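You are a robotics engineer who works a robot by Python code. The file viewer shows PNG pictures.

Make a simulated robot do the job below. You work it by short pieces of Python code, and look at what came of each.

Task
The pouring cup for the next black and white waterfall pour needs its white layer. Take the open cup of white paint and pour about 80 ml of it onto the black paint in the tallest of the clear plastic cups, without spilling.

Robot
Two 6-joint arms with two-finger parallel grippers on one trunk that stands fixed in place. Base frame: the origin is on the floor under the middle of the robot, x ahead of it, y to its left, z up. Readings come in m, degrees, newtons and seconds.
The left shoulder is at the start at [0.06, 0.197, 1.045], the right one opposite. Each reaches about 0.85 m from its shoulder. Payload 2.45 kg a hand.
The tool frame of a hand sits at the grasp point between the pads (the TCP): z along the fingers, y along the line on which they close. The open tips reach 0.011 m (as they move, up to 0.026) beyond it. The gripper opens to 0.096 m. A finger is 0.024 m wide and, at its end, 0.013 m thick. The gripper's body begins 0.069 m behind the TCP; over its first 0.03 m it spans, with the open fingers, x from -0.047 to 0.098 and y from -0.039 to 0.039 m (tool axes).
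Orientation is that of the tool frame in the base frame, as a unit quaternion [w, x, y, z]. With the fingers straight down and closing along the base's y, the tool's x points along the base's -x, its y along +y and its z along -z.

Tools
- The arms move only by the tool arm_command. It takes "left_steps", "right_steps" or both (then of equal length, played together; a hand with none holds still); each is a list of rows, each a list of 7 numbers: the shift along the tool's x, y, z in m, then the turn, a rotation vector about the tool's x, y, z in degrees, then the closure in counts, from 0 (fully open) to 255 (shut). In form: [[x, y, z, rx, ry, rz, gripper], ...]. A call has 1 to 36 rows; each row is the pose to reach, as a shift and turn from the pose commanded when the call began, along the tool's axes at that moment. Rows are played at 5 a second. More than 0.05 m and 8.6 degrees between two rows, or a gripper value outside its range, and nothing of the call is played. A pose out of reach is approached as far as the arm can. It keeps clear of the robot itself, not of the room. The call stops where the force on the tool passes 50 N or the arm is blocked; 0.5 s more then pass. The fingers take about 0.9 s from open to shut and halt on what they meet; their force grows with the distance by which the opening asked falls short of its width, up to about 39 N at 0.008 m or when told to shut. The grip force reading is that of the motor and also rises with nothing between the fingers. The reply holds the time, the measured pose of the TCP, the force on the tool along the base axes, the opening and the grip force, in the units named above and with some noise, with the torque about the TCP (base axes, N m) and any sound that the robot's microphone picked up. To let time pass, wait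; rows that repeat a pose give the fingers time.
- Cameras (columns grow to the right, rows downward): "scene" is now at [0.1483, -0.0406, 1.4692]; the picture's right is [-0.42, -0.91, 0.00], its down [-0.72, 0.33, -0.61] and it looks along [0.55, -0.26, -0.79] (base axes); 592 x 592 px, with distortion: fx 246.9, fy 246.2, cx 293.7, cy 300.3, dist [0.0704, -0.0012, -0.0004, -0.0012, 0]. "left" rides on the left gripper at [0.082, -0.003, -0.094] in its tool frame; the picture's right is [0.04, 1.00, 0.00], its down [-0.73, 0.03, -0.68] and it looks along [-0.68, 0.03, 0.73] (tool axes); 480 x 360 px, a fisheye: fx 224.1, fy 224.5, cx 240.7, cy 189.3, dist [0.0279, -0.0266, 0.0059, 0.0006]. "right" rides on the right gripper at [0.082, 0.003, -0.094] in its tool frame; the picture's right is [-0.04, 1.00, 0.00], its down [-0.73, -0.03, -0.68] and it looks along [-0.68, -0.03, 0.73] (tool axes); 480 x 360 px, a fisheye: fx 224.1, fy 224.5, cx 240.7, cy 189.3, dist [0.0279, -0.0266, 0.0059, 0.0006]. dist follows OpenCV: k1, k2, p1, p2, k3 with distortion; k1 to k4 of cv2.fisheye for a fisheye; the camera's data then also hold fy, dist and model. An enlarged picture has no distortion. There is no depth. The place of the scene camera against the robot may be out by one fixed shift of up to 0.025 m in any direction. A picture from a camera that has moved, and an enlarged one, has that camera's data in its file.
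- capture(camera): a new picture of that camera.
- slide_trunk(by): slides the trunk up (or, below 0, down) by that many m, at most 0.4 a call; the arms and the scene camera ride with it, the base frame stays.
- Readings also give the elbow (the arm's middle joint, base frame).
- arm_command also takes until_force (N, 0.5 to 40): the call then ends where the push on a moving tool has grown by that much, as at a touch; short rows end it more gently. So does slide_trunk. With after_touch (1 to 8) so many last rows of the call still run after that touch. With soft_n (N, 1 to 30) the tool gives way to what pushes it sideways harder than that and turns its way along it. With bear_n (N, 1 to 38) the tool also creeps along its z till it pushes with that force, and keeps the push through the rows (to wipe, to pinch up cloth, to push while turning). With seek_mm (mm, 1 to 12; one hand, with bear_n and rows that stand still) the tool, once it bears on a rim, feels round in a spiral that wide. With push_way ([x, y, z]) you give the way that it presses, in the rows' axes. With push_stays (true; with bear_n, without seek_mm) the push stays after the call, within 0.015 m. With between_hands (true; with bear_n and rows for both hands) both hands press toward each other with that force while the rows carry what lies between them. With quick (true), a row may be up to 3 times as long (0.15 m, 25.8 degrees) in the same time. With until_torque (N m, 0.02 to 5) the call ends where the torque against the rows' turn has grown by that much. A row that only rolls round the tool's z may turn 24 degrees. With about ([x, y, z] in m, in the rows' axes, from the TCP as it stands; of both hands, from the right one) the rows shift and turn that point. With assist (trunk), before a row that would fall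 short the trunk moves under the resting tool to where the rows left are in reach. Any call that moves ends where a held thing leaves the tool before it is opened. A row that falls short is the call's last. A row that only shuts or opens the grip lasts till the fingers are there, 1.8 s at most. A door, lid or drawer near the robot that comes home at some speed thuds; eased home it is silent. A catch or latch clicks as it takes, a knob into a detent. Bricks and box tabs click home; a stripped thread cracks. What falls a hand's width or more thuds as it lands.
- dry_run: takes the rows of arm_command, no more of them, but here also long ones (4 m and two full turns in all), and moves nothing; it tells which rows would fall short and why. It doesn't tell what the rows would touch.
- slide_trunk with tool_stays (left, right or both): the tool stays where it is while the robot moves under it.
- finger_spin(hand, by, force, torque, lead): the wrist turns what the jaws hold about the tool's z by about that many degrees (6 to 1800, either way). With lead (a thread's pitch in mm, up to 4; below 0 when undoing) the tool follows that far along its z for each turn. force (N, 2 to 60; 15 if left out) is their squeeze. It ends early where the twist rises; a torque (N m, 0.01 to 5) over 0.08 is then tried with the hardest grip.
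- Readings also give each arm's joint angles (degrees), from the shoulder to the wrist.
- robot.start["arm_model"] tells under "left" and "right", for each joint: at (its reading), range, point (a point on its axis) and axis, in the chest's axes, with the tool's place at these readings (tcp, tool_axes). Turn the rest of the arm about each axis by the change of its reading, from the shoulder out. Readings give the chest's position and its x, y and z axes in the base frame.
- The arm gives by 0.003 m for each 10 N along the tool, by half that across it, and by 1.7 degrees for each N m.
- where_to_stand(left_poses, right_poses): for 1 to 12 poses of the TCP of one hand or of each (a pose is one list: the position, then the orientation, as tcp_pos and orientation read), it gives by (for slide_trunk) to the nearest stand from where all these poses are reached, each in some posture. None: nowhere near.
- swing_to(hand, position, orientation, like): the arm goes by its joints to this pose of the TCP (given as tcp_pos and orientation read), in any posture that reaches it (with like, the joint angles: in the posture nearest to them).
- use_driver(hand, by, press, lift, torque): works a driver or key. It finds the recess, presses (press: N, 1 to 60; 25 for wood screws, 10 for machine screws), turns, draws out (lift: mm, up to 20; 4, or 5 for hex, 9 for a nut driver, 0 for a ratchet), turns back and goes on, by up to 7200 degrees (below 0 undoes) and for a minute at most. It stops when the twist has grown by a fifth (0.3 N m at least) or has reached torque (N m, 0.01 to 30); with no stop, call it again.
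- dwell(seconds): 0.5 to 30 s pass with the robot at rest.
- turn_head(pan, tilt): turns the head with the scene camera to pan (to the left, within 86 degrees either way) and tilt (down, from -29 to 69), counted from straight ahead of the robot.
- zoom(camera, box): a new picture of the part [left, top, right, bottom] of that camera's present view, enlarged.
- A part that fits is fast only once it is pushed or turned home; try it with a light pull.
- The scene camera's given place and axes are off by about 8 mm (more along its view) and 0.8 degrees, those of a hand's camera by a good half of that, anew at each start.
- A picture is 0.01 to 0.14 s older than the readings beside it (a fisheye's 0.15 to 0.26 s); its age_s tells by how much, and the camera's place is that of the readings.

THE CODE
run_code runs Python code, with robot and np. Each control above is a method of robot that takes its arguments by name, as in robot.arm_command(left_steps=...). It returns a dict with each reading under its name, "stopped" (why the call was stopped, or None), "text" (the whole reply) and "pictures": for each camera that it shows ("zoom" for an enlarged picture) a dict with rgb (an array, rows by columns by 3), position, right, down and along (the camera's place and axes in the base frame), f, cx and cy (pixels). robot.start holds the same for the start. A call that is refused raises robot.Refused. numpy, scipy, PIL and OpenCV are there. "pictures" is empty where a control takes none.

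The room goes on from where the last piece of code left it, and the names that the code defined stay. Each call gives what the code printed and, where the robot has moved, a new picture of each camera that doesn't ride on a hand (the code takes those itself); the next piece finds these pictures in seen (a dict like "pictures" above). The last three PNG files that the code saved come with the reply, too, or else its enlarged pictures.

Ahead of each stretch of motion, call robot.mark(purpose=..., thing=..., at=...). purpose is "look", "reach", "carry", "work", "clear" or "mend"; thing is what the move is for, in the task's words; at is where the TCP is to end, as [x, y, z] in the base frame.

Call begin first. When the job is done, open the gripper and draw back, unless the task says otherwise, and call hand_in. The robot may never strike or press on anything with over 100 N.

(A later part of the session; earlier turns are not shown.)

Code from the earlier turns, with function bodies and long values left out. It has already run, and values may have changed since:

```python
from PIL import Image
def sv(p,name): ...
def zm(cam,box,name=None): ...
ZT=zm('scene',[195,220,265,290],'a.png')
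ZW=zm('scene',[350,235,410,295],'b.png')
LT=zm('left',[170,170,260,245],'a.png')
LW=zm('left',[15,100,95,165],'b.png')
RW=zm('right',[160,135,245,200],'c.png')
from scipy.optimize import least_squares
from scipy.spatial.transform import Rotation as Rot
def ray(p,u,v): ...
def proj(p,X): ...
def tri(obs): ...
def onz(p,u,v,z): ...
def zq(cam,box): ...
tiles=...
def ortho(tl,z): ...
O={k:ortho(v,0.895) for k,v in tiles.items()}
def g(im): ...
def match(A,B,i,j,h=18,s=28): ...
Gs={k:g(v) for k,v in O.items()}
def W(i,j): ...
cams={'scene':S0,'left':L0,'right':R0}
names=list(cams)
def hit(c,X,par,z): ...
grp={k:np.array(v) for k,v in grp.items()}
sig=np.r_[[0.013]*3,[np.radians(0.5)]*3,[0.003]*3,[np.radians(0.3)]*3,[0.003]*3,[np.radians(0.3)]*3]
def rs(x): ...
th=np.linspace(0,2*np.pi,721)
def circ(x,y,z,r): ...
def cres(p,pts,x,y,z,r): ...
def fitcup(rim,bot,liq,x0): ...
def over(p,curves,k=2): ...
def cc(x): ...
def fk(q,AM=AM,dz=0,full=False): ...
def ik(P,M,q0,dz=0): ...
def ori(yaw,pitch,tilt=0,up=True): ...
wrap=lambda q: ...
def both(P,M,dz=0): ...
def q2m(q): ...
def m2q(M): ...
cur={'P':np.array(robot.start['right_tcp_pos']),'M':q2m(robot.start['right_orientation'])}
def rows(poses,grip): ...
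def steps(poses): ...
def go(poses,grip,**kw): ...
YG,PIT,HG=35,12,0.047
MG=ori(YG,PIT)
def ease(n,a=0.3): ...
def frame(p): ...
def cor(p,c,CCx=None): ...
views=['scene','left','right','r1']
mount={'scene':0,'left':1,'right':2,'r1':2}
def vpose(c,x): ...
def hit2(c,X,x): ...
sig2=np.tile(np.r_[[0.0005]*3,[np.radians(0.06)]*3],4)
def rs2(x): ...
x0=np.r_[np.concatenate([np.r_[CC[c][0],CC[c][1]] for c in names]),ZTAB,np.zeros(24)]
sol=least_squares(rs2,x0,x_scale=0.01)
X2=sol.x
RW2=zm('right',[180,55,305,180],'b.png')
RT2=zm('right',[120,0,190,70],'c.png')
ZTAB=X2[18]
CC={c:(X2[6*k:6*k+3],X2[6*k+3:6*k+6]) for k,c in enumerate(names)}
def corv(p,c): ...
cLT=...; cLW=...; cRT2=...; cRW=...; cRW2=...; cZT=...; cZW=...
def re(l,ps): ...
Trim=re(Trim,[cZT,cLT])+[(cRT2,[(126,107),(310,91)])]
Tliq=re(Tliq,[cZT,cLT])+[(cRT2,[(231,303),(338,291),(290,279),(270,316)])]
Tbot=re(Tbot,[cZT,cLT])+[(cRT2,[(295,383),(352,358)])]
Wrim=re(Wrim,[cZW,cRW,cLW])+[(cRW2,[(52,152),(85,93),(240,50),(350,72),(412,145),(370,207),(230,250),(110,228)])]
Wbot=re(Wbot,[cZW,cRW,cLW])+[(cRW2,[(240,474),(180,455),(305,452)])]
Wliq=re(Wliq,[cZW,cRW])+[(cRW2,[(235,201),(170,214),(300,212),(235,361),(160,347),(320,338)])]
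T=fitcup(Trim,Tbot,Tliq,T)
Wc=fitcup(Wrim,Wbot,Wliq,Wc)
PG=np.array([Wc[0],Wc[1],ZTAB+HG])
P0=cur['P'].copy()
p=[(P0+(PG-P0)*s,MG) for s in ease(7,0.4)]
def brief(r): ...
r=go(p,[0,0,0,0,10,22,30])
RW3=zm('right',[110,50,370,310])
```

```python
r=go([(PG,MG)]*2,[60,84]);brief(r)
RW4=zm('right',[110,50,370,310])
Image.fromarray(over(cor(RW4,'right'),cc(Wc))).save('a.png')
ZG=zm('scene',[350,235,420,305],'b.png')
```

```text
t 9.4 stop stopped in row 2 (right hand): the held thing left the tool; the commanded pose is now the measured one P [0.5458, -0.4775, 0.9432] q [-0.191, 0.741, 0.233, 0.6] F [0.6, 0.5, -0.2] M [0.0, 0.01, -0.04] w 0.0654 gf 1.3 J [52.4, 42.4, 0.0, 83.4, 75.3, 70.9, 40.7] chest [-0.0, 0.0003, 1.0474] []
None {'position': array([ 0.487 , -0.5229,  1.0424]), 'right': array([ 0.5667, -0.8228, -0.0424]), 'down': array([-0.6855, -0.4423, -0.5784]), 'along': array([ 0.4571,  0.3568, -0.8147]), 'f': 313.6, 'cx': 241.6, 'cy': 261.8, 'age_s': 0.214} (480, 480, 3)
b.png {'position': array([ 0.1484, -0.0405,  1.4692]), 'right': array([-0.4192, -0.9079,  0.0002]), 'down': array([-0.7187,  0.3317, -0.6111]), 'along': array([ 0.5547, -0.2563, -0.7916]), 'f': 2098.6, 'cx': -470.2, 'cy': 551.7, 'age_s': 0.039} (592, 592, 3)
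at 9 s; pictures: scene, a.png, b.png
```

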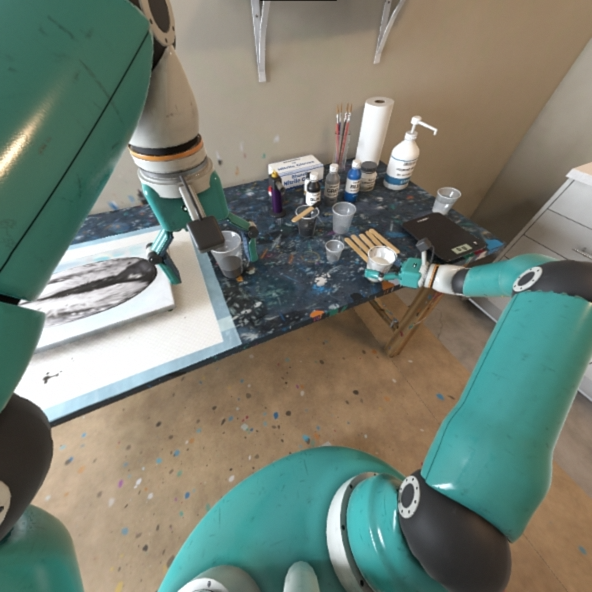

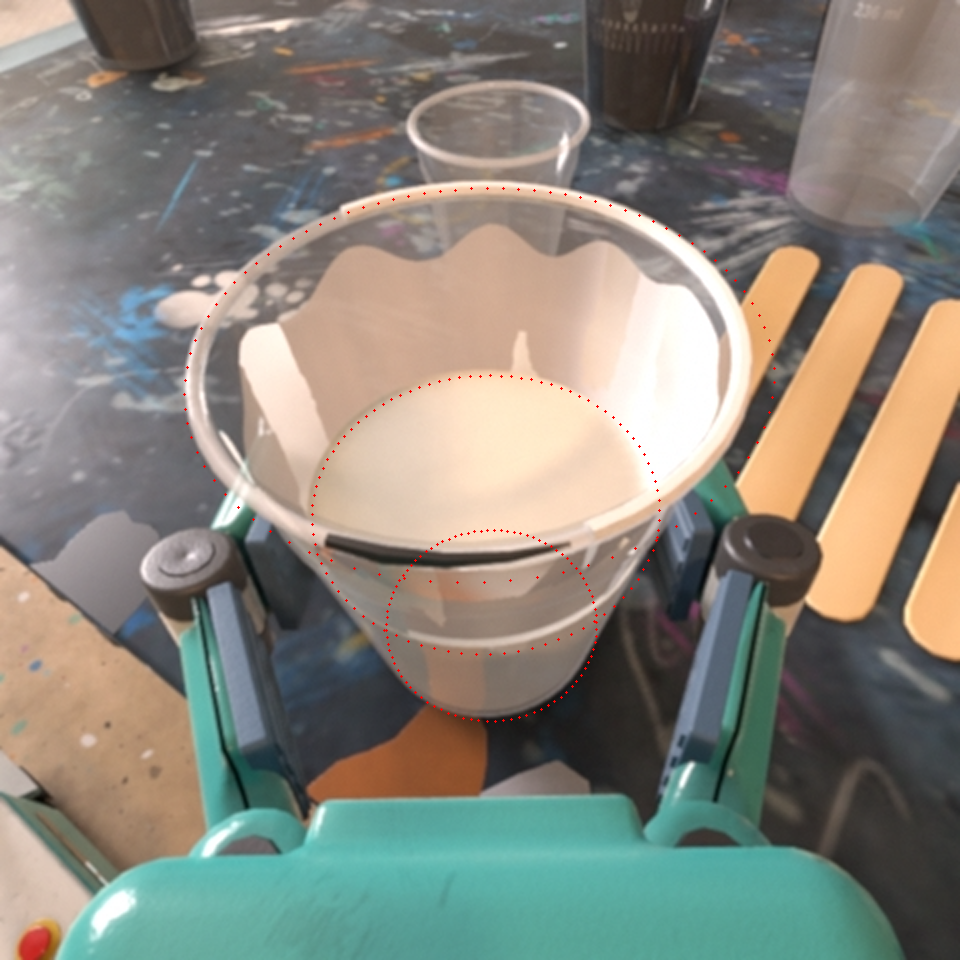

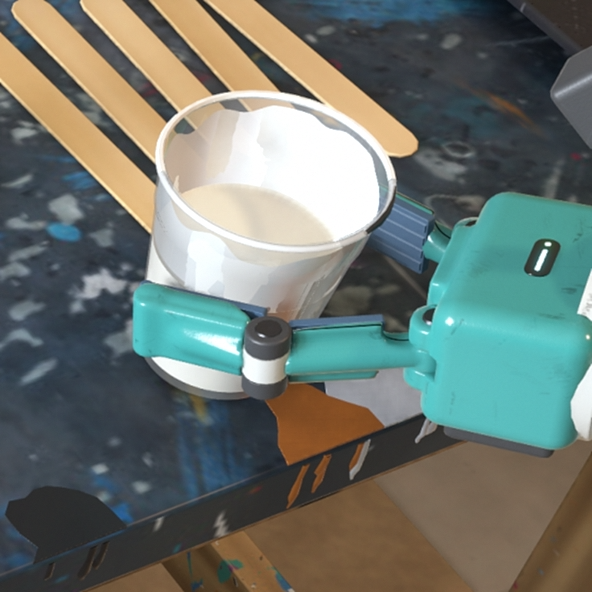

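```python
PG=cur['P'].copy();MG0=MG.copy();cur['M']=MG
print(np.degrees(Rot.from_matrix(MG.T@q2m(r['right_orientation'])).as_rotvec()))
GR=95
r=go([(PG,MG)],[GR]);brief(r)
RW4=zm('right',[110,50,370,310])
Image.fromarray(over(cor(RW4,'right'),cc(Wc))).save('a.png')
ZG=zm('scene',[350,235,420,305],'b.png')
```

```text
[0.1109 0.0579 0.1793]
t 10.0 stop None P [0.546, -0.4775, 0.9435] q [-0.19, 0.741, 0.233, 0.6] F [0.6, -1.0, 1.6] M [-0.03, -0.05, 0.01] w 0.0627 gf 14.2 J [52.4, 42.4, 0.0, 83.4, 75.3, 70.8, 40.7] chest [0.0001, 0.0003, 1.0474] []
None {'position': array([ 0.4865, -0.523 ,  1.044 ]), 'right': array([ 0.5668, -0.8228, -0.0415]), 'down': array([-0.6856, -0.4432, -0.5776]), 'along': array([ 0.4567,  0.3559, -0.8153]), 'f': 313.6, 'cx': 241.6, 'cy': 261.8, 'age_s': 0.211} (480, 480, 3)
b.png {'position': array([ 0.1485, -0.0405,  1.4692]), 'right': array([-0.4192, -0.9079,  0.0002]), 'down': array([-0.7187,  0.3317, -0.611 ]), 'along': array([ 0.5547, -0.2563, -0.7916]), 'f': 2098.6, 'cx': -470.2, 'cy': 551.7, 'age_s': 0.037} (592, 592, 3)
at 10 s; pictures: scene, a.png, b.png
```

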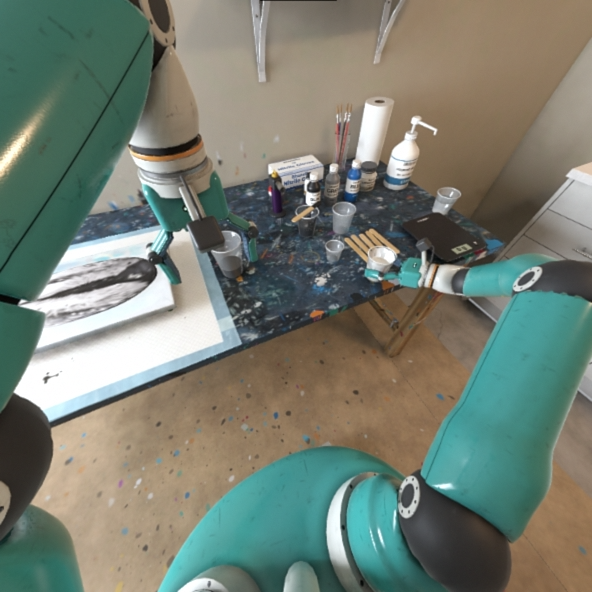

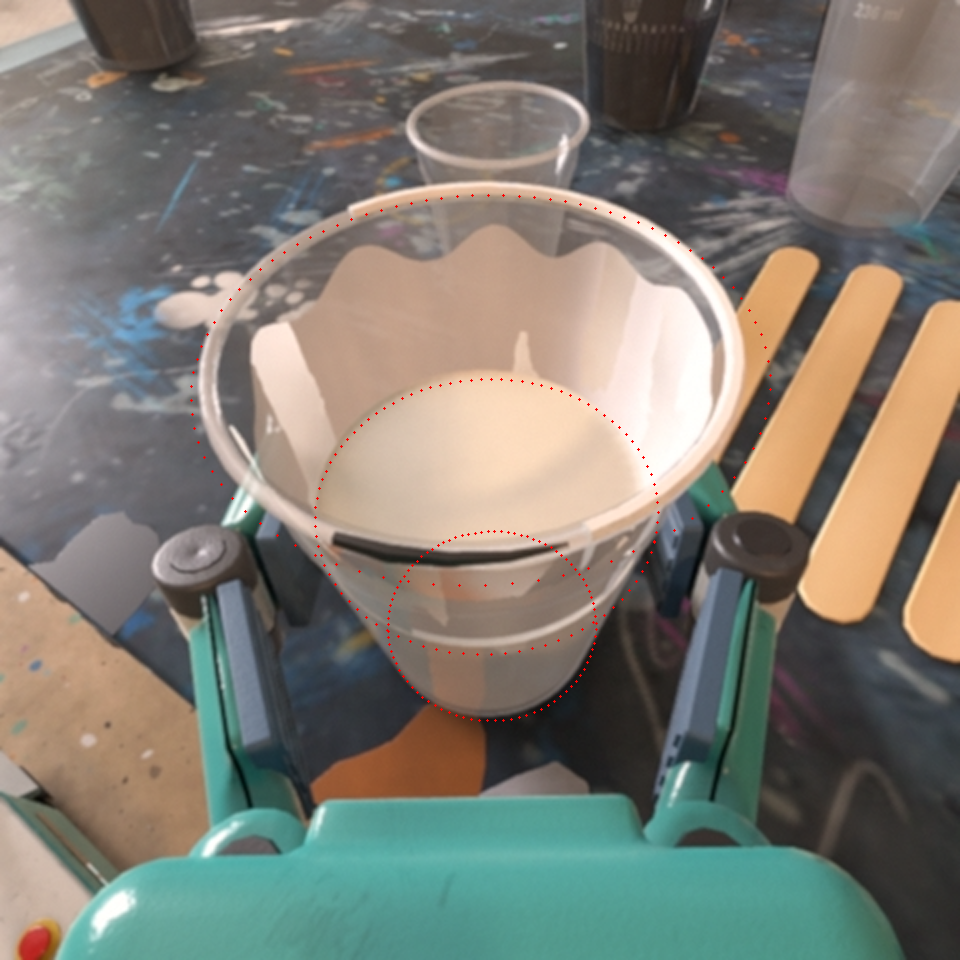

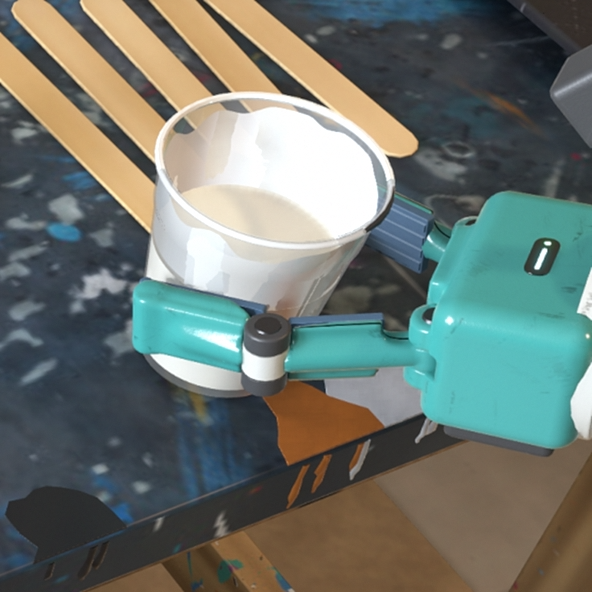

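```python
def rin(h): return 0.0322+(h-0.0514)*0.125
HB,HR=0.0028,0.0885
hs=np.arange(HB+0.00025,HR,0.0005)
def vol_at(tilt,head=0):
    t=np.radians(tilt);r_=rin(hs);d=(rin(HR)+0.001)-(HR-hs)/np.tan(t)-head/np.sin(t)
    c=np.clip(d/r_,-1,1);return (r_**2*(np.arccos(c)-c*np.sqrt(1-c*c))).sum()*0.0005*1e6
def volW(h): return np.pi/3*(h-HB)*(rin(HB)**2+rin(HB)*rin(h)+rin(h)**2)*1e6
V0=volW(0.0514);print('V0',V0)
print([(t,round(V0-vol_at(t))) for t in range(44,80,2)])
def rT(h): return 0.0346+(h-0.0358)*0.125
def volT(h,h0=0.0358): return np.pi/3*(h-h0)*(rT(h0)**2+rT(h0)*rT(h)+rT(h)**2)*1e6
print([(round(h,4),round(volT(h))) for h in np.arange(0.045,0.06,0.002)])
Rz=lambda a:Rot.from_euler('z',a,degrees=True).as_matrix()
C0=np.array([0.5452,-0.4782,ZTAB])
C0t=MG.T@(C0-PG);AXt=MG.T@[0,0,1.];LEFTt=np.array([0,-1.,0]);FWt=np.cross(LEFTt,AXt)
print(C0t,AXt)
LIPt=C0t+AXt*HR+LEFTt*0.038
a=np.linspace(0,2*np.pi,48,endpoint=False)
cloud=[C0t+AXt*h+np.outer(np.cos(a),LEFTt)*r_+np.outer(np.sin(a),FWt)*r_ for h,r_ in [(h,0.0268+h*0.13) for h in np.arange(0,0.088,0.004)]+[(0.087,0.040)]]
def box(x,y,z): return np.stack(np.meshgrid(np.linspace(*x,7),np.linspace(*y,7),np.linspace(*z,12)),-1).reshape(-1,3)
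cloud+=[box((-.012,.012),(-.048,-.031),(-.02,.023)),box((-.016,.016),(-.052,-.031),(-.07,-.015)),box((-.047,.098),(-.042,.042),(-.13,-.069))]
cloud=np.vstack(cloud)
TC=np.array([T[0],T[1],ZTAB+0.1205])
def clear(P,M):
    X=cloud@M.T+P;rr=np.hypot(X[:,0]-TC[0],X[:,1]-TC[1]);dz=X[:,2]-TC[2]
    return np.where(dz>0,np.hypot(rr-0.0465,dz),np.abs(rr-(0.0465+dz*0.125))).min()
YP=42
def pourpose(tilt,back,up,yaw=YP):
    M=ori(yaw,PIT,tilt);lip=TC-Rz(yaw)@[0,back,0]+[0,0,up];return lip-M@LIPt,M
q=np.array([5,55,60,90,40,50.])
for t in (0,20,30,40,45,50,55,60,65,70,75):
    up=next(u for u in np.arange(0.005,0.15,0.001) if clear(*pourpose(t,0.014,u))>0.009 and all(clear(*pourpose(t,0.014,u+k))>0.009 for k in np.arange(0,0.1,0.005)))
    P,M=pourpose(t,0.014,up);q,e=ik(P,M,q);pts=fk(q,full=True)[2]
    print(t,round(up,3),np.round(P,3),np.round(q),np.round(pts[2],2),np.round(pts[4],2))
```

```text
V0 130.31768074287467
[(44, -8), (46, 0), (48, 8), (50, 17), (52, 26), (54, 35), (56, 45), (58, 55), (60, 64), (62, 73), (64, 82), (66, 90), (68, 97), (70, 104), (72, 110), (74, 116), (76, 121), (78, 125)]
[(np.float64(0.045), 36), (np.float64(0.047), 44), (np.float64(0.049), 52), (np.float64(0.051), 60), (np.float64(0.053), 69), (np.float64(0.055), 77), (np.float64(0.057), 86), (np.float64(0.059), 95)]
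[-0.045   0.0002  0.0087] [ 0.9781  0.     -0.2079]
0 0.098 [ 0.792 -0.117  1.073] [ 4. 55. 57. 77. 37. 70.] [ 0.35 -0.27  1.19] [ 0.63 -0.26  1.12]
20 0.083 [ 0.8   -0.127  1.074] [ 4. 55. 58. 82. 33. 46.] [ 0.35 -0.27  1.2 ] [ 0.63 -0.26  1.12]
30 0.064 [ 0.803 -0.13   1.064] [ 4. 55. 60. 89. 32. 29.] [ 0.35 -0.27  1.19] [ 0.63 -0.26  1.1 ]
40 0.061 [ 0.804 -0.131  1.07 ] [ 3. 54. 61. 94. 31. 15.] [ 0.35 -0.27  1.2 ] [ 0.62 -0.25  1.11]
45 0.059 [ 0.805 -0.132  1.073] [ 3. 54. 62. 97. 31.  7.] [ 0.35 -0.27  1.2 ] [ 0.62 -0.25  1.11]
50 0.055 [ 0.805 -0.132  1.074] [  3.  54.  63. 100.  31.  -1.] [ 0.35 -0.27  1.2 ] [ 0.62 -0.25  1.1 ]
55 0.049 [ 0.805 -0.131  1.073] [  3.  54.  64. 104.  31.  -9.] [ 0.35 -0.27  1.2 ] [ 0.62 -0.25  1.1 ]
60 0.044 [ 0.804 -0.131  1.073] [  3.  54.  65. 107.  31. -18.] [ 0.35 -0.27  1.2 ] [ 0.62 -0.25  1.1 ]
65 0.04 [ 0.803 -0.13   1.074] [  3.  53.  66. 111.  32. -26.] [ 0.35 -0.27  1.2 ] [ 0.61 -0.24  1.09]
70 0.036 [ 0.802 -0.129  1.075] [  3.  53.  67. 114.  33. -34.] [ 0.35 -0.27  1.2 ] [ 0.61 -0.24  1.09]
75 0.033 [ 0.801 -0.127  1.076] [  3.  53.  68. 116.  34. -41.] [ 0.35 -0.27  1.2 ] [ 0.61 -0.24  1.09]
at 10 s; pictures: none, as the robot has not moved
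```

```python
def upf(t): return np.interp(t,[20,30,40,45,50,55,60,65,70,75],[0.086,0.076,0.065,0.059,0.054,0.049,0.044,0.039,0.035,0.032])
BACK=0.013
PA,MA=pourpose(32,BACK,upf(32))
def bez(cp,n=400):
    t=np.linspace(0,1,n)[:,None];c=(1-t)**3*cp[0]+3*(1-t)**2*t*cp[1]+3*(1-t)*t**2*cp[2]+t**3*cp[3]
    L=np.r_[0,np.cumsum(np.linalg.norm(np.diff(c,axis=0),axis=1))];L/=L[-1]
    return lambda s:np.array([np.interp(s,L,c[:,k]) for k in range(3)])
sm=lambda x:(lambda v:v*v*(3-2*v))(np.clip(x,0,1))
curve=bez([PG,PG+[0,0,0.14],np.r_[PG[:2]+0.25*(PA-PG)[:2],PA[2]+0.01],PA])
N=24
carry=[(curve(s),ori(YG+(YP-YG)*sm((s-0.1)/0.9),PIT,32*sm(((i+1)/N-0.55)/0.45))) for i,s in enumerate(ease(N,0.35))]
for P,M in carry:
    X=cloud@M.T+P
    print(np.round(P,3),round(clear(P,M),3),round(np.hypot(np.maximum(0,np.hypot(X[:,0]-0.669,X[:,1]+0.40)-0.03),np.maximum(0,X[:,2]-0.954)).min(),3))
print(steps(carry).max(0))
d=robot.dry_run(right_steps=rows(carry+[pourpose(t,BACK,upf(t)) for t in (40,48,56,64,72)],GR));print(d['text'])
if 'every row' in d['text'] and min(clear(*p) for p in carry)>0.008:
    robot.mark(purpose='carry',thing='open cup of white paint',at=[float(v) for v in PA])
    r=go(carry,GR);brief(r)
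    RP=zm('right',[60,40,360,320],'a.png')
    LP=zm('left',[150,165,270,285],'b.png')
    SP=zm('scene',[185,170,300,285],'c.png')
```

```text
[ 0.546 -0.477  0.944] 0.369 0.082
[ 0.546 -0.477  0.947] 0.369 0.082
[ 0.546 -0.477  0.954] 0.367 0.083
[ 0.546 -0.477  0.966] 0.365 0.084
[ 0.548 -0.474  0.984] 0.36 0.083
[ 0.552 -0.468  1.006] 0.35 0.079
[ 0.562 -0.456  1.03 ] 0.335 0.072
[ 0.576 -0.436  1.049] 0.312 0.066
[ 0.594 -0.412  1.062] 0.285 0.065
[ 0.613 -0.386  1.07 ] 0.256 0.07
[ 0.632 -0.36   1.074] 0.225 0.074
[ 0.652 -0.334  1.077] 0.195 0.078
[ 0.671 -0.308  1.078] 0.164 0.086
[ 0.69  -0.281  1.079] 0.134 0.094
[ 0.71  -0.255  1.079] 0.104 0.1
[ 0.729 -0.229  1.079] 0.075 0.11
[ 0.748 -0.204  1.078] 0.05 0.12
[ 0.765 -0.181  1.077] 0.034 0.133
[ 0.779 -0.162  1.077] 0.027 0.147
[ 0.789 -0.147  1.076] 0.021 0.161
[ 0.797 -0.137  1.076] 0.02 0.17
[ 0.801 -0.132  1.076] 0.02 0.176
[ 0.802 -0.13   1.076] 0.019 0.179
[ 0.803 -0.129  1.076] 0.019 0.179
[0.0327 4.4355]
every row is in reach
t 16.0 stop None P [0.8015, -0.1291, 1.0773] q [-0.019, 0.634, 0.43, 0.642] F [0.6, -0.2, -0.9] M [0.01, 0.0, 0.02] w 0.0627 gf 14.2 J [3.2, 53.4, 0.0, 61.0, 88.9, 31.7, 27.7] chest [0.0004, 0.0002, 1.0474] []
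a.png {'position': array([ 0.7124, -0.1435,  1.1649]), 'right': array([ 0.5756, -0.6512,  0.4946]), 'down': array([-0.4179, -0.7542, -0.5066]), 'along': array([ 0.7028,  0.085 , -0.7062]), 'f': 238.6, 'cx': 311.8, 'cy': 262.8, 'age_s': 0.184} (480, 480, 3)
b.png {'position': array([ 0.3551, -0.0391,  1.3253]), 'right': array([-0.0394,  0.9992, -0.0013]), 'down': array([0.7356, 0.03  , 0.6768]), 'along': array([ 0.6763,  0.0256, -0.7362]), 'f': 807.6, 'cx': 367.2, 'cy': 92.7, 'age_s': 0.209} (480, 480, 3)
c.png {'position': array([ 0.149 , -0.0405,  1.4691]), 'right': array([-0.4192, -0.9079,  0.0004]), 'down': array([-0.719 ,  0.3317, -0.6108]), 'along': array([ 0.5544, -0.2563, -0.7918]), 'f': 1289.2, 'cx': 558.9, 'cy': 670.0, 'age_s': 0.041} (592, 592, 3)
at 16 s; pictures: scene, a.png, b.png, c.png
```

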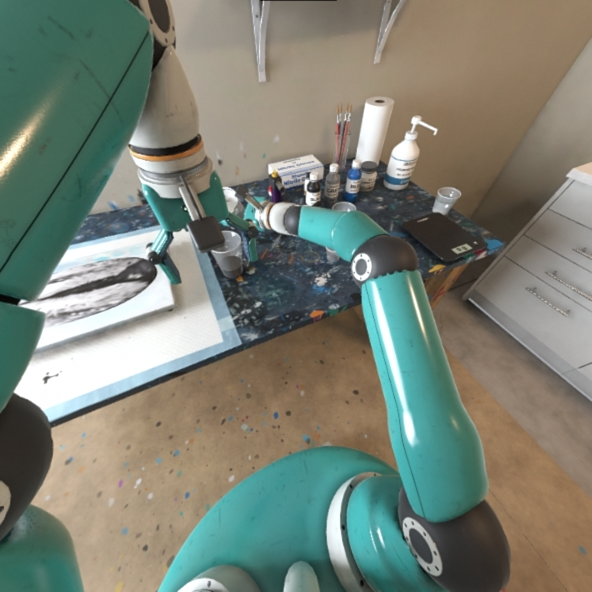

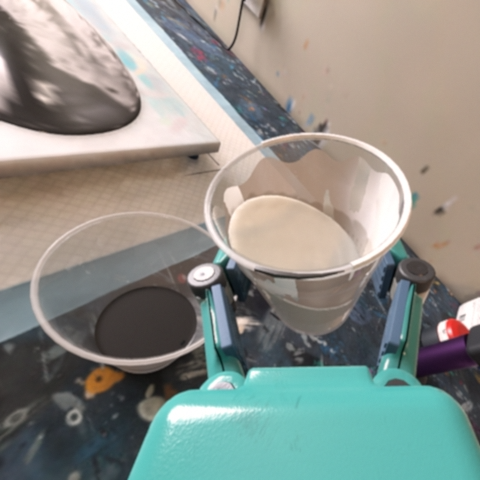

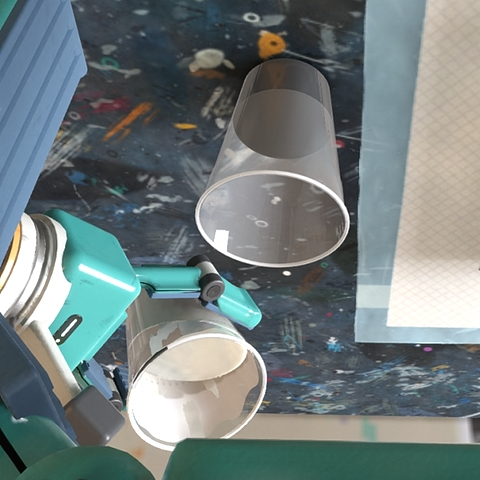

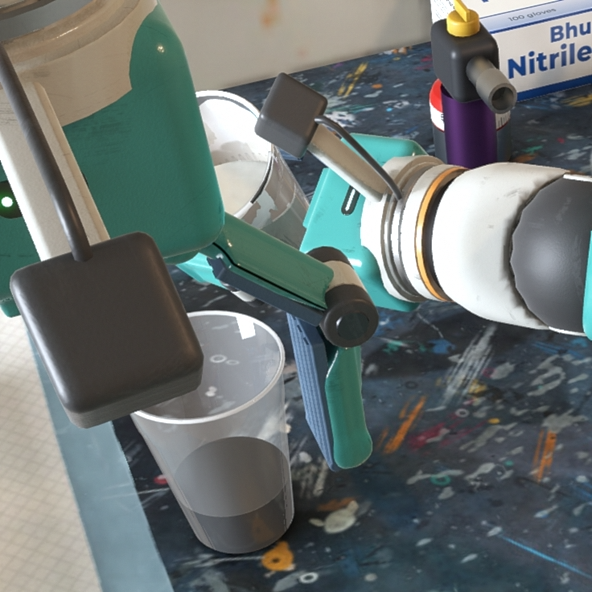

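```python
def held(P,M):
    rim=(C0t+AXt*HR+np.outer(np.cos(th),LEFTt)*0.038+np.outer(np.sin(th),FWt)*0.039)@M.T+P
    lip=P+M@LIPt
    return [rim,np.linspace(lip,[lip[0],lip[1],ZTAB+0.036],400)]
cv_=cc(T)+held(cur['P'],cur['M'])
Image.fromarray(np.hstack([over(cor(RP,'right'),cv_),over(cor(LP,'left'),cv_)])).save('a.png')
Image.fromarray(over(cor(SP,'scene'),cv_)).save('b.png')
```

```text
at 16 s; pictures: a.png, b.png
```

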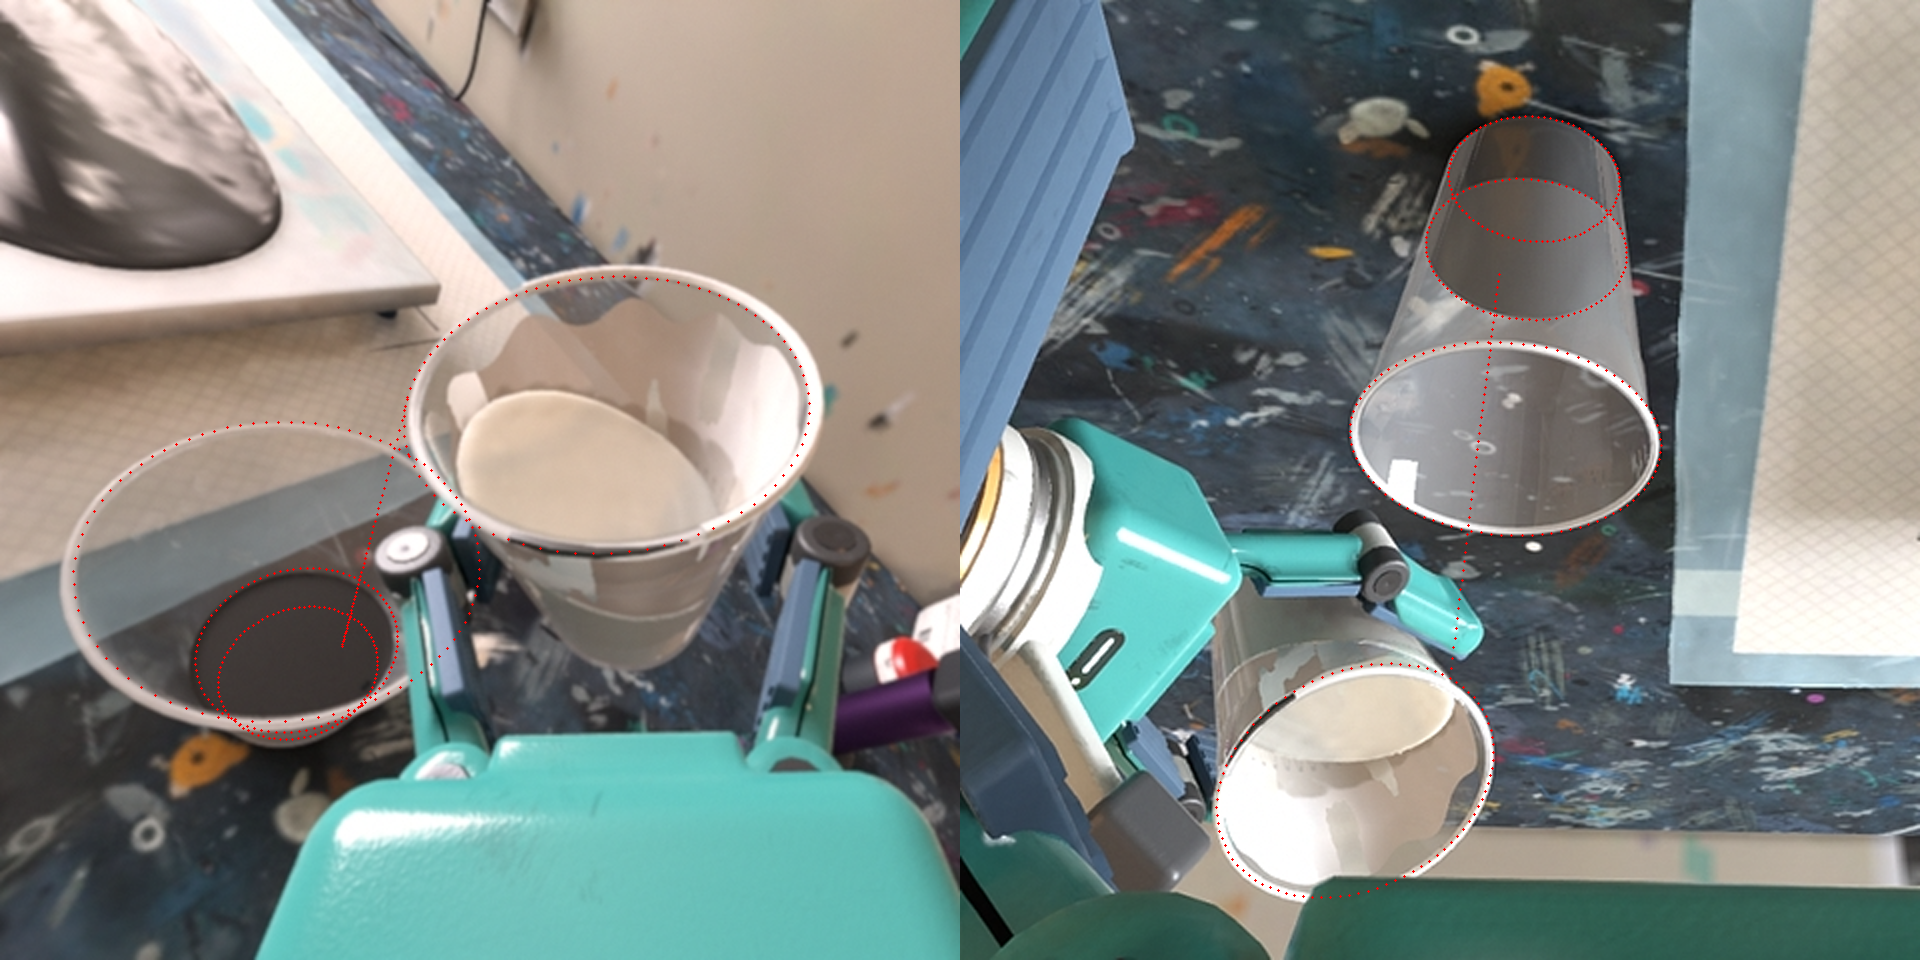

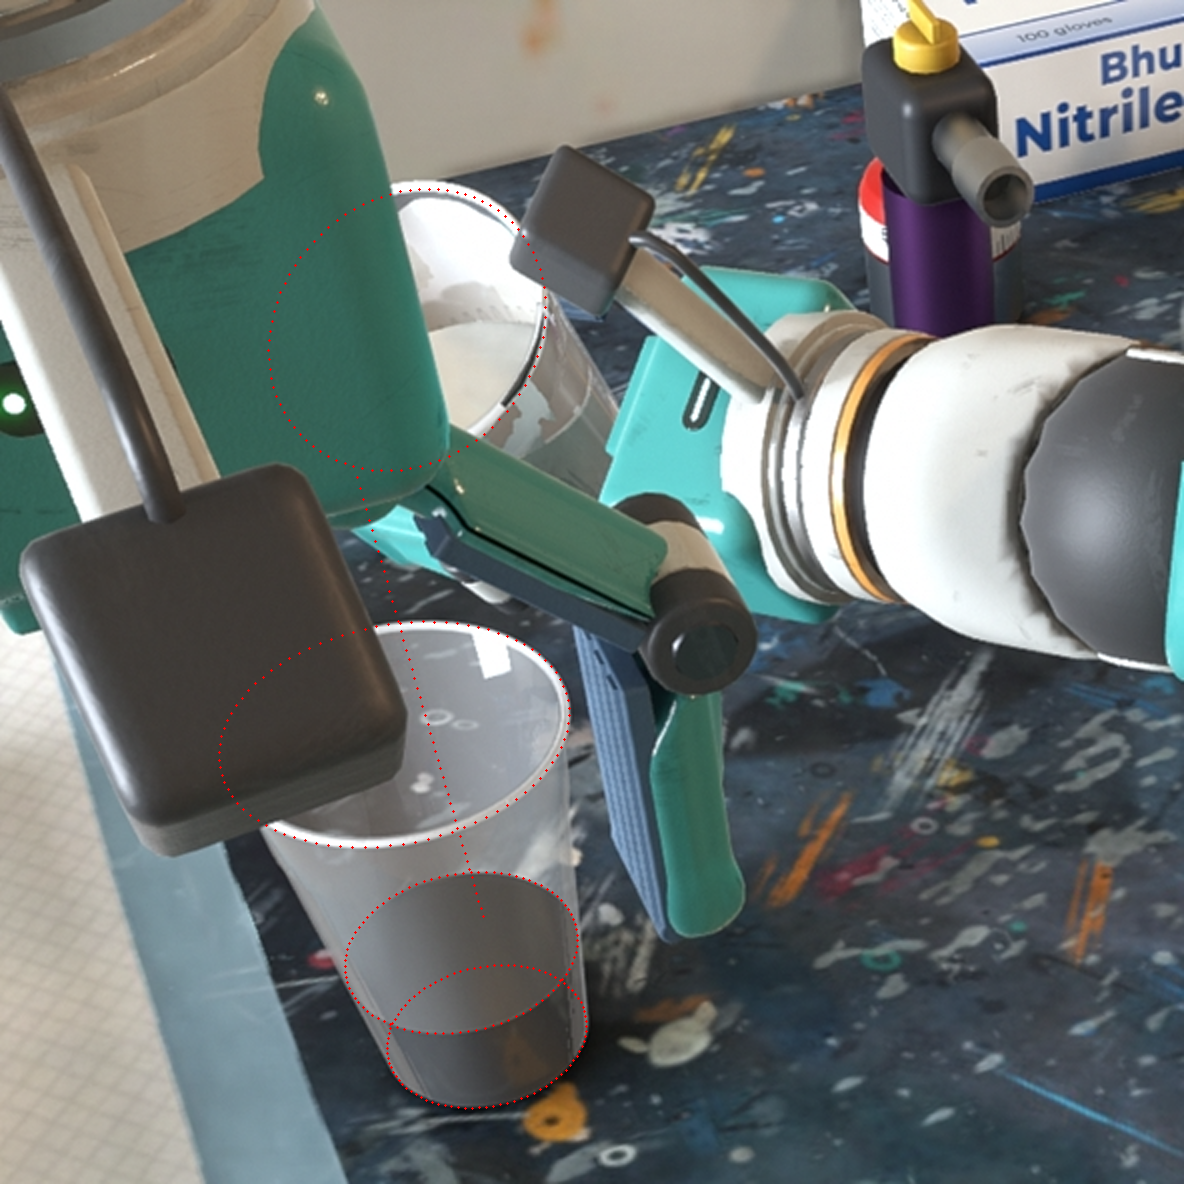

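```python
from scipy.ndimage import map_coordinates,gaussian_filter1d
HH=np.arange(0.02,0.075,0.0002)
def edges(p,side):
    v=p['position'][:2]-T[:2];a0=np.arctan2(v[1],v[0])+(0 if side=='near' else np.pi)
    aa=a0+np.radians(np.linspace(-40,40,41));G=p['rgb'].astype(float).mean(2);pr=[]
    for h in HH:
        uv=proj(p,np.c_[T[0]+rT(h)*np.cos(aa),T[1]+rT(h)*np.sin(aa),np.full(len(aa),ZTAB+h)])
        pr.append(map_coordinates(G,[uv[:,1],uv[:,0]],order=1))
    d=np.median(gaussian_filter1d(np.array(pr),2,axis=0,order=1),1);ad=np.abs(d)
    pk=[i for i in range(1,len(d)-1) if ad[i]>=ad[i-1] and ad[i]>ad[i+1]];pk=sorted(pk,key=lambda i:-ad[i])[:2]
    return [(round(float(HH[i]),4),round(float(d[i]),1),round(float(volT(HH[i])))) for i in pk]
def level():
    s=cor(zq('scene',[195,215,265,285]),'scene');l=cor(zq('left',[160,170,265,275]),'left')
    for n,p in(('scene',s),('left',l)): print(n,'near',edges(p,'near'),'far',edges(p,'far'))
    return s,l
s,l=level()
def pp(ts): return [pourpose(t,BACK,upf(t)) for t in ts]
ts=[33,35.5,38.5,41.5,44,46,47.7,49.2,50.6,52,53.2,54.4,55.5,56.5,57.4,58.3,59]
p=pp(ts);print(min(clear(*x) for x in p))
robot.mark(purpose='work',thing='pour white paint onto the black paint in the tallest clear cup',at=[float(v) for v in pp([65])[0][0]])
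r=go(p,GR);brief(r)
s,l=level();RP=zq('right',[60,40,360,320])
sv(s,'a.png');sv(l,'b.png');sv(RP,'c.png')
```

```text
scene near [(0.0358, 4.5, 0), (0.0374, -0.4, 6)] far [(0.0356, 5.1, -1), (0.0508, 0.4, 60)]
left near [(0.0356, 3.6, -1), (0.0376, -0.5, 7)] far [(0.0354, 5.9, -2), (0.0372, -0.6, 5)]
0.007997370980960086
t 22.4 stop None P [0.8008, -0.131, 1.0746] q [0.162, 0.522, 0.531, 0.648] F [0.3, 0.8, -1.6] M [-0.01, 0.0, 0.01] w 0.0627 gf 14.3 J [2.8, 52.7, 0.0, 66.6, 108.0, 31.2, -17.5] chest [0.0004, 0.0003, 1.0474] []
scene near [(0.0374, 4.5, 6), (0.039, -0.4, 12)] far [(0.0372, 4.4, 5), (0.051, 0.4, 60)]
left near [(0.0372, 3.4, 5), (0.0392, -0.4, 13)] far [(0.0368, 4.0, 4), (0.0472, 2.2, 45)]
at 23 s; pictures: scene, a.png, b.png, c.png
```

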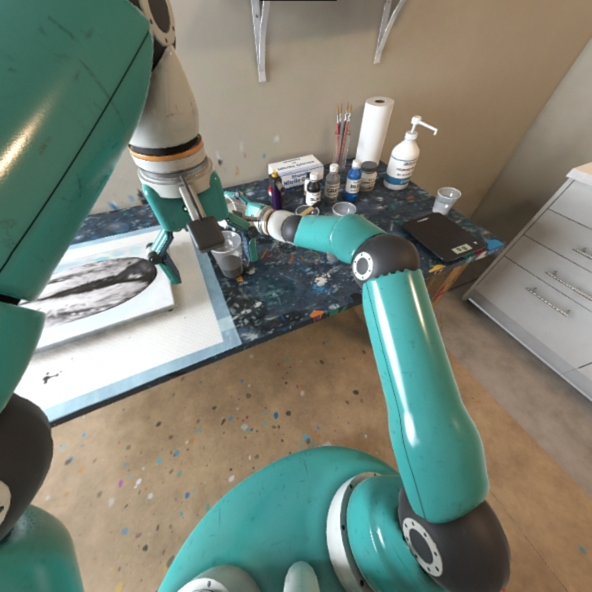

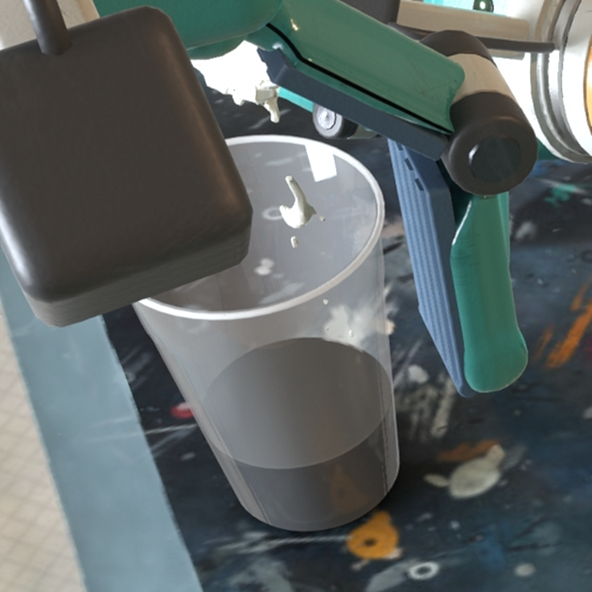

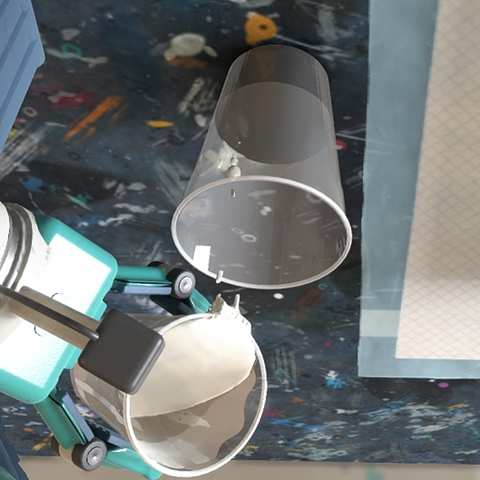

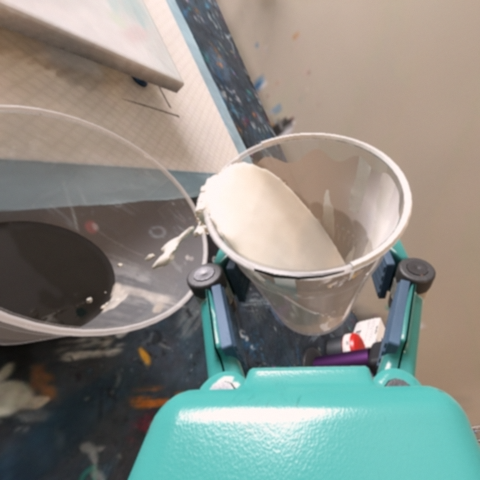

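```python
cRP=cor(RP,'right')
def rel(X): return np.round(Rz(YP).T@(X-TC),4)
for o in [[(s,297,210),(cRP,165,255),(l,234,170)],[(s,297,210),(cRP,165,255)],[(s,274,115),(cRP,200,230),(l,219,277)],[(s,326,302),(cRP,89,299)],[(s,350,332),(cRP,105,307)],[(cRP,200,210),(l,230,312)]]:
    X,e=tri(o);print(rel(X),e)
for b in (0.013,0.005,0,-0.005):
    print(b,[round(clear(*pourpose(t,b,upf(t))),4) for t in (30,40,50,59,65,70,75)])
cv_=cc(T)+held(cur['P'],cur['M'])
Image.fromarray(np.hstack([over(cRP,cv_),over(l,cv_)])).save('a.png')
Image.fromarray(over(s,cv_)).save('b.png')
```

```text
[ 0.0131 -0.039  -0.0469] [0.0143, 0.0111, 0.0238]
[ 0.008  -0.0339 -0.0221] [0.0022, 0.0022]
[-0.0006 -0.0271  0.0205] [0.0032, 0.0037, 0.0061]
[-0.0174 -0.0146 -0.0416] [0.0027, 0.0027]
[-0.0095 -0.0303 -0.0714] [0.0017, 0.0017]
[-0.0008 -0.0173  0.0381] [0.0009, 0.0009]
0.013 [np.float64(0.0193), np.float64(0.0132), np.float64(0.0081), np.float64(0.0084), np.float64(0.0079), np.float64(0.0081), np.float64(0.0086)]
0.005 [np.float64(0.0129), np.float64(0.0142), np.float64(0.0084), np.float64(0.0047), np.float64(0.005), np.float64(0.0056), np.float64(0.0067)]
0 [np.float64(0.0089), np.float64(0.0161), np.float64(0.0085), np.float64(0.0052), np.float64(0.0029), np.float64(0.0045), np.float64(0.0054)]
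-0.005 [np.float64(0.0055), np.float64(0.0127), np.float64(0.0105), np.float64(0.0058), np.float64(0.0037), np.float64(0.003), np.float64(0.0042)]
at 23 s; pictures: a.png, b.png
```

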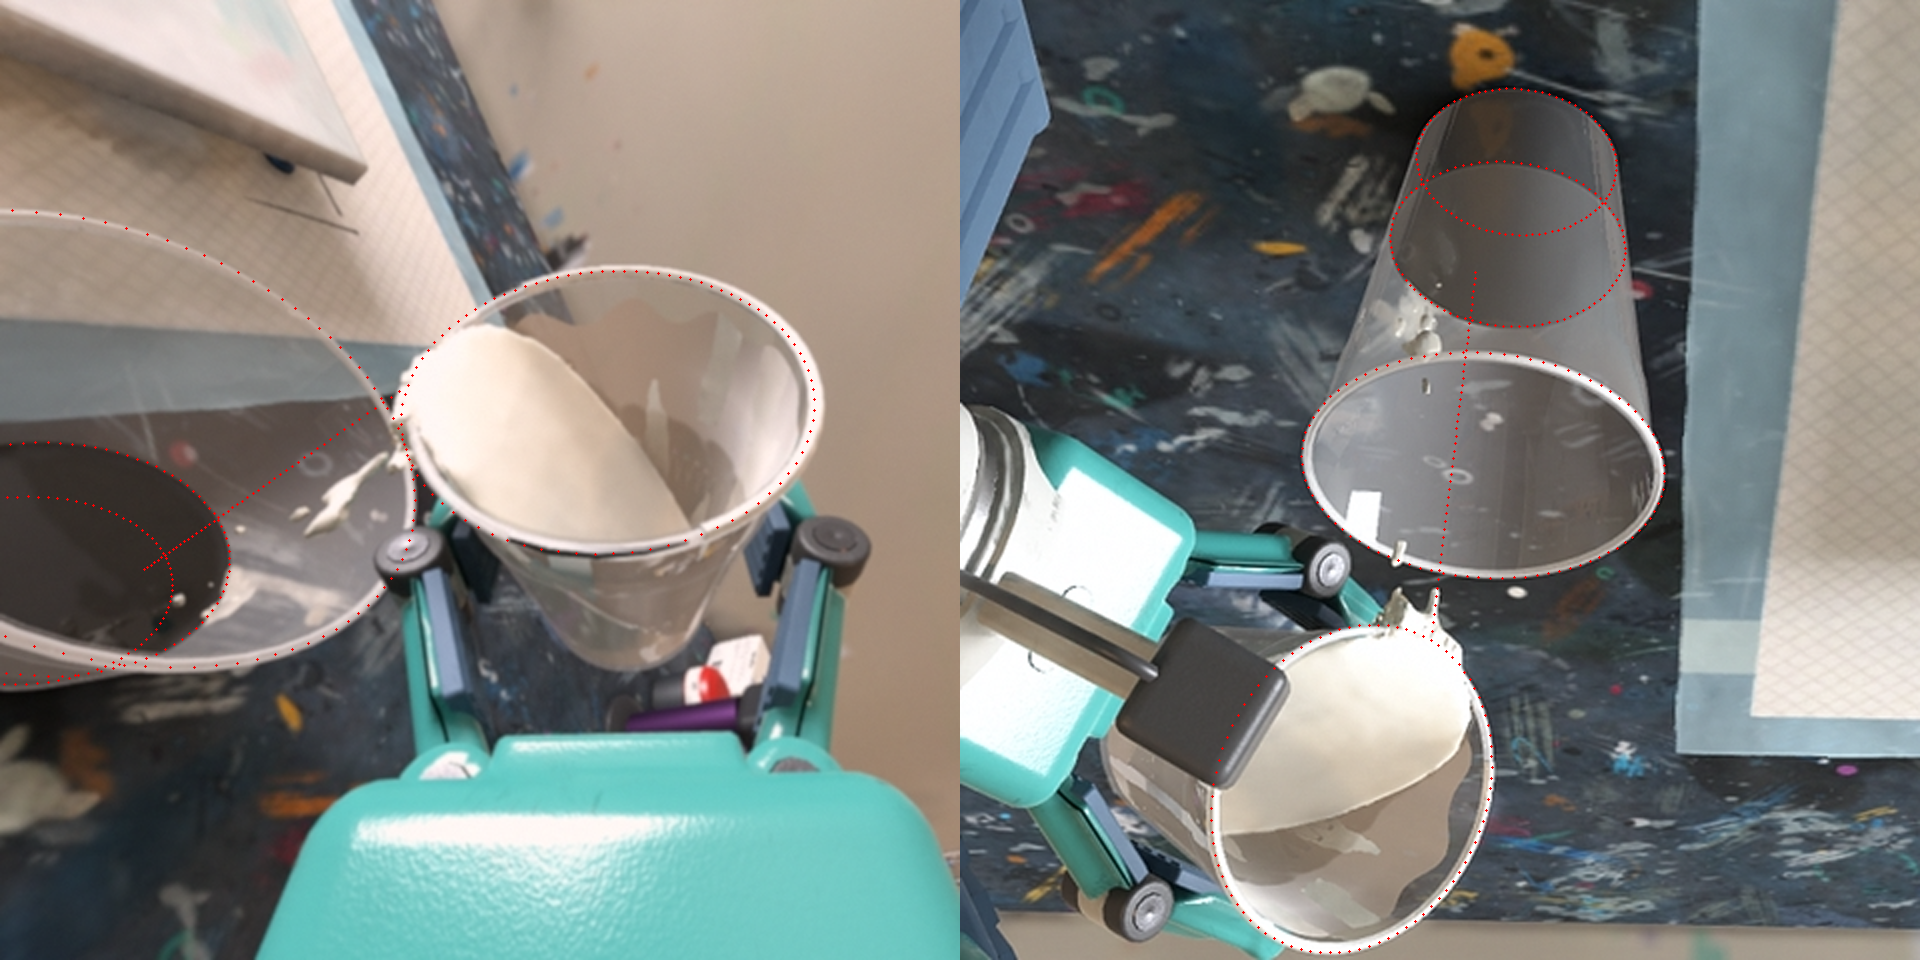

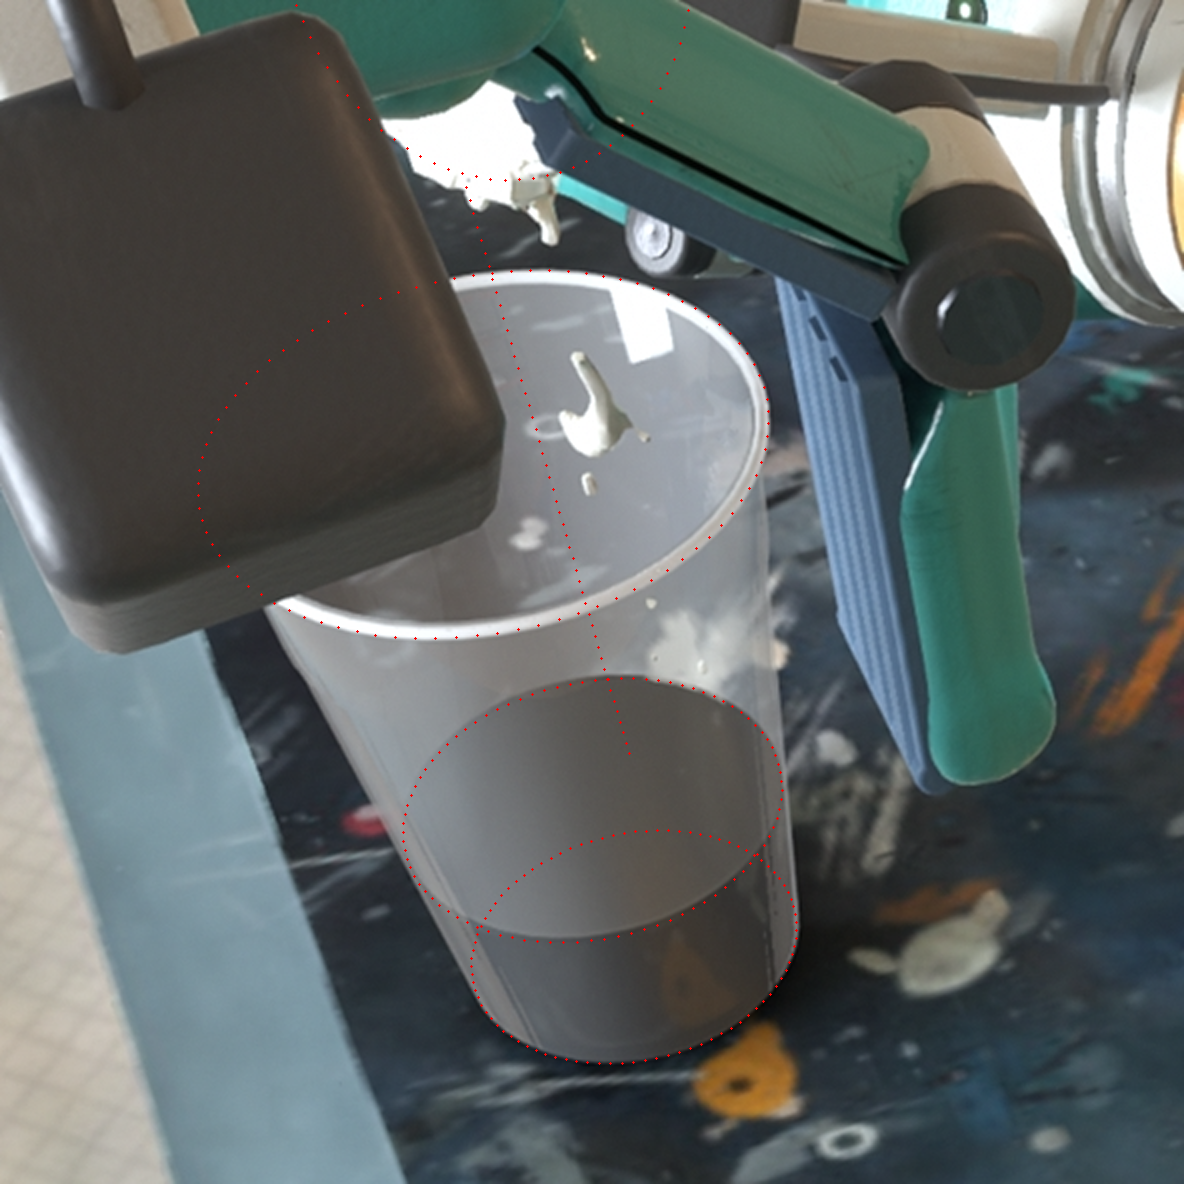

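```python
p=[pourpose(59+4*k,0.013-0.017*k,upf(59+4*k)+0.003*k) for k in ease(5,0.4)]
print(min(clear(*x) for x in p))
r=go(p,GR);brief(r)
BACK=-0.004
def pp(ts): return [pourpose(t,BACK,upf(t)+0.003) for t in ts]
s,l=level();cRP=cor(zq('right',[40,60,320,320]),'right')
cv_=cc(T)+held(cur['P'],cur['M'])
Image.fromarray(np.hstack([over(cRP,cv_),over(l,cv_)])).save('a.png')
Image.fromarray(over(s,cv_)).save('b.png')
```

```text
0.0056083044134859275
t 26.7 stop None P [0.7903, -0.1183, 1.0773] q [0.186, 0.501, 0.542, 0.649] F [0.2, -0.5, -1.9] M [0.02, 0.02, 0.01] w 0.0627 gf 13.9 J [1.6, 50.7, 0.0, 72.1, 115.9, 32.3, -29.4] chest [0.0005, 0.0002, 1.0474] []
scene near [(0.0426, 4.6, 26), (0.0442, -0.6, 33)] far [(0.0424, 2.7, 25), (0.0532, -2.0, 70)]
left near [(0.043, 3.4, 28), (0.0448, -0.4, 35)] far [(0.042, 2.5, 24), (0.0426, 2.2, 26)]
at 27 s; pictures: scene, a.png, b.png
```

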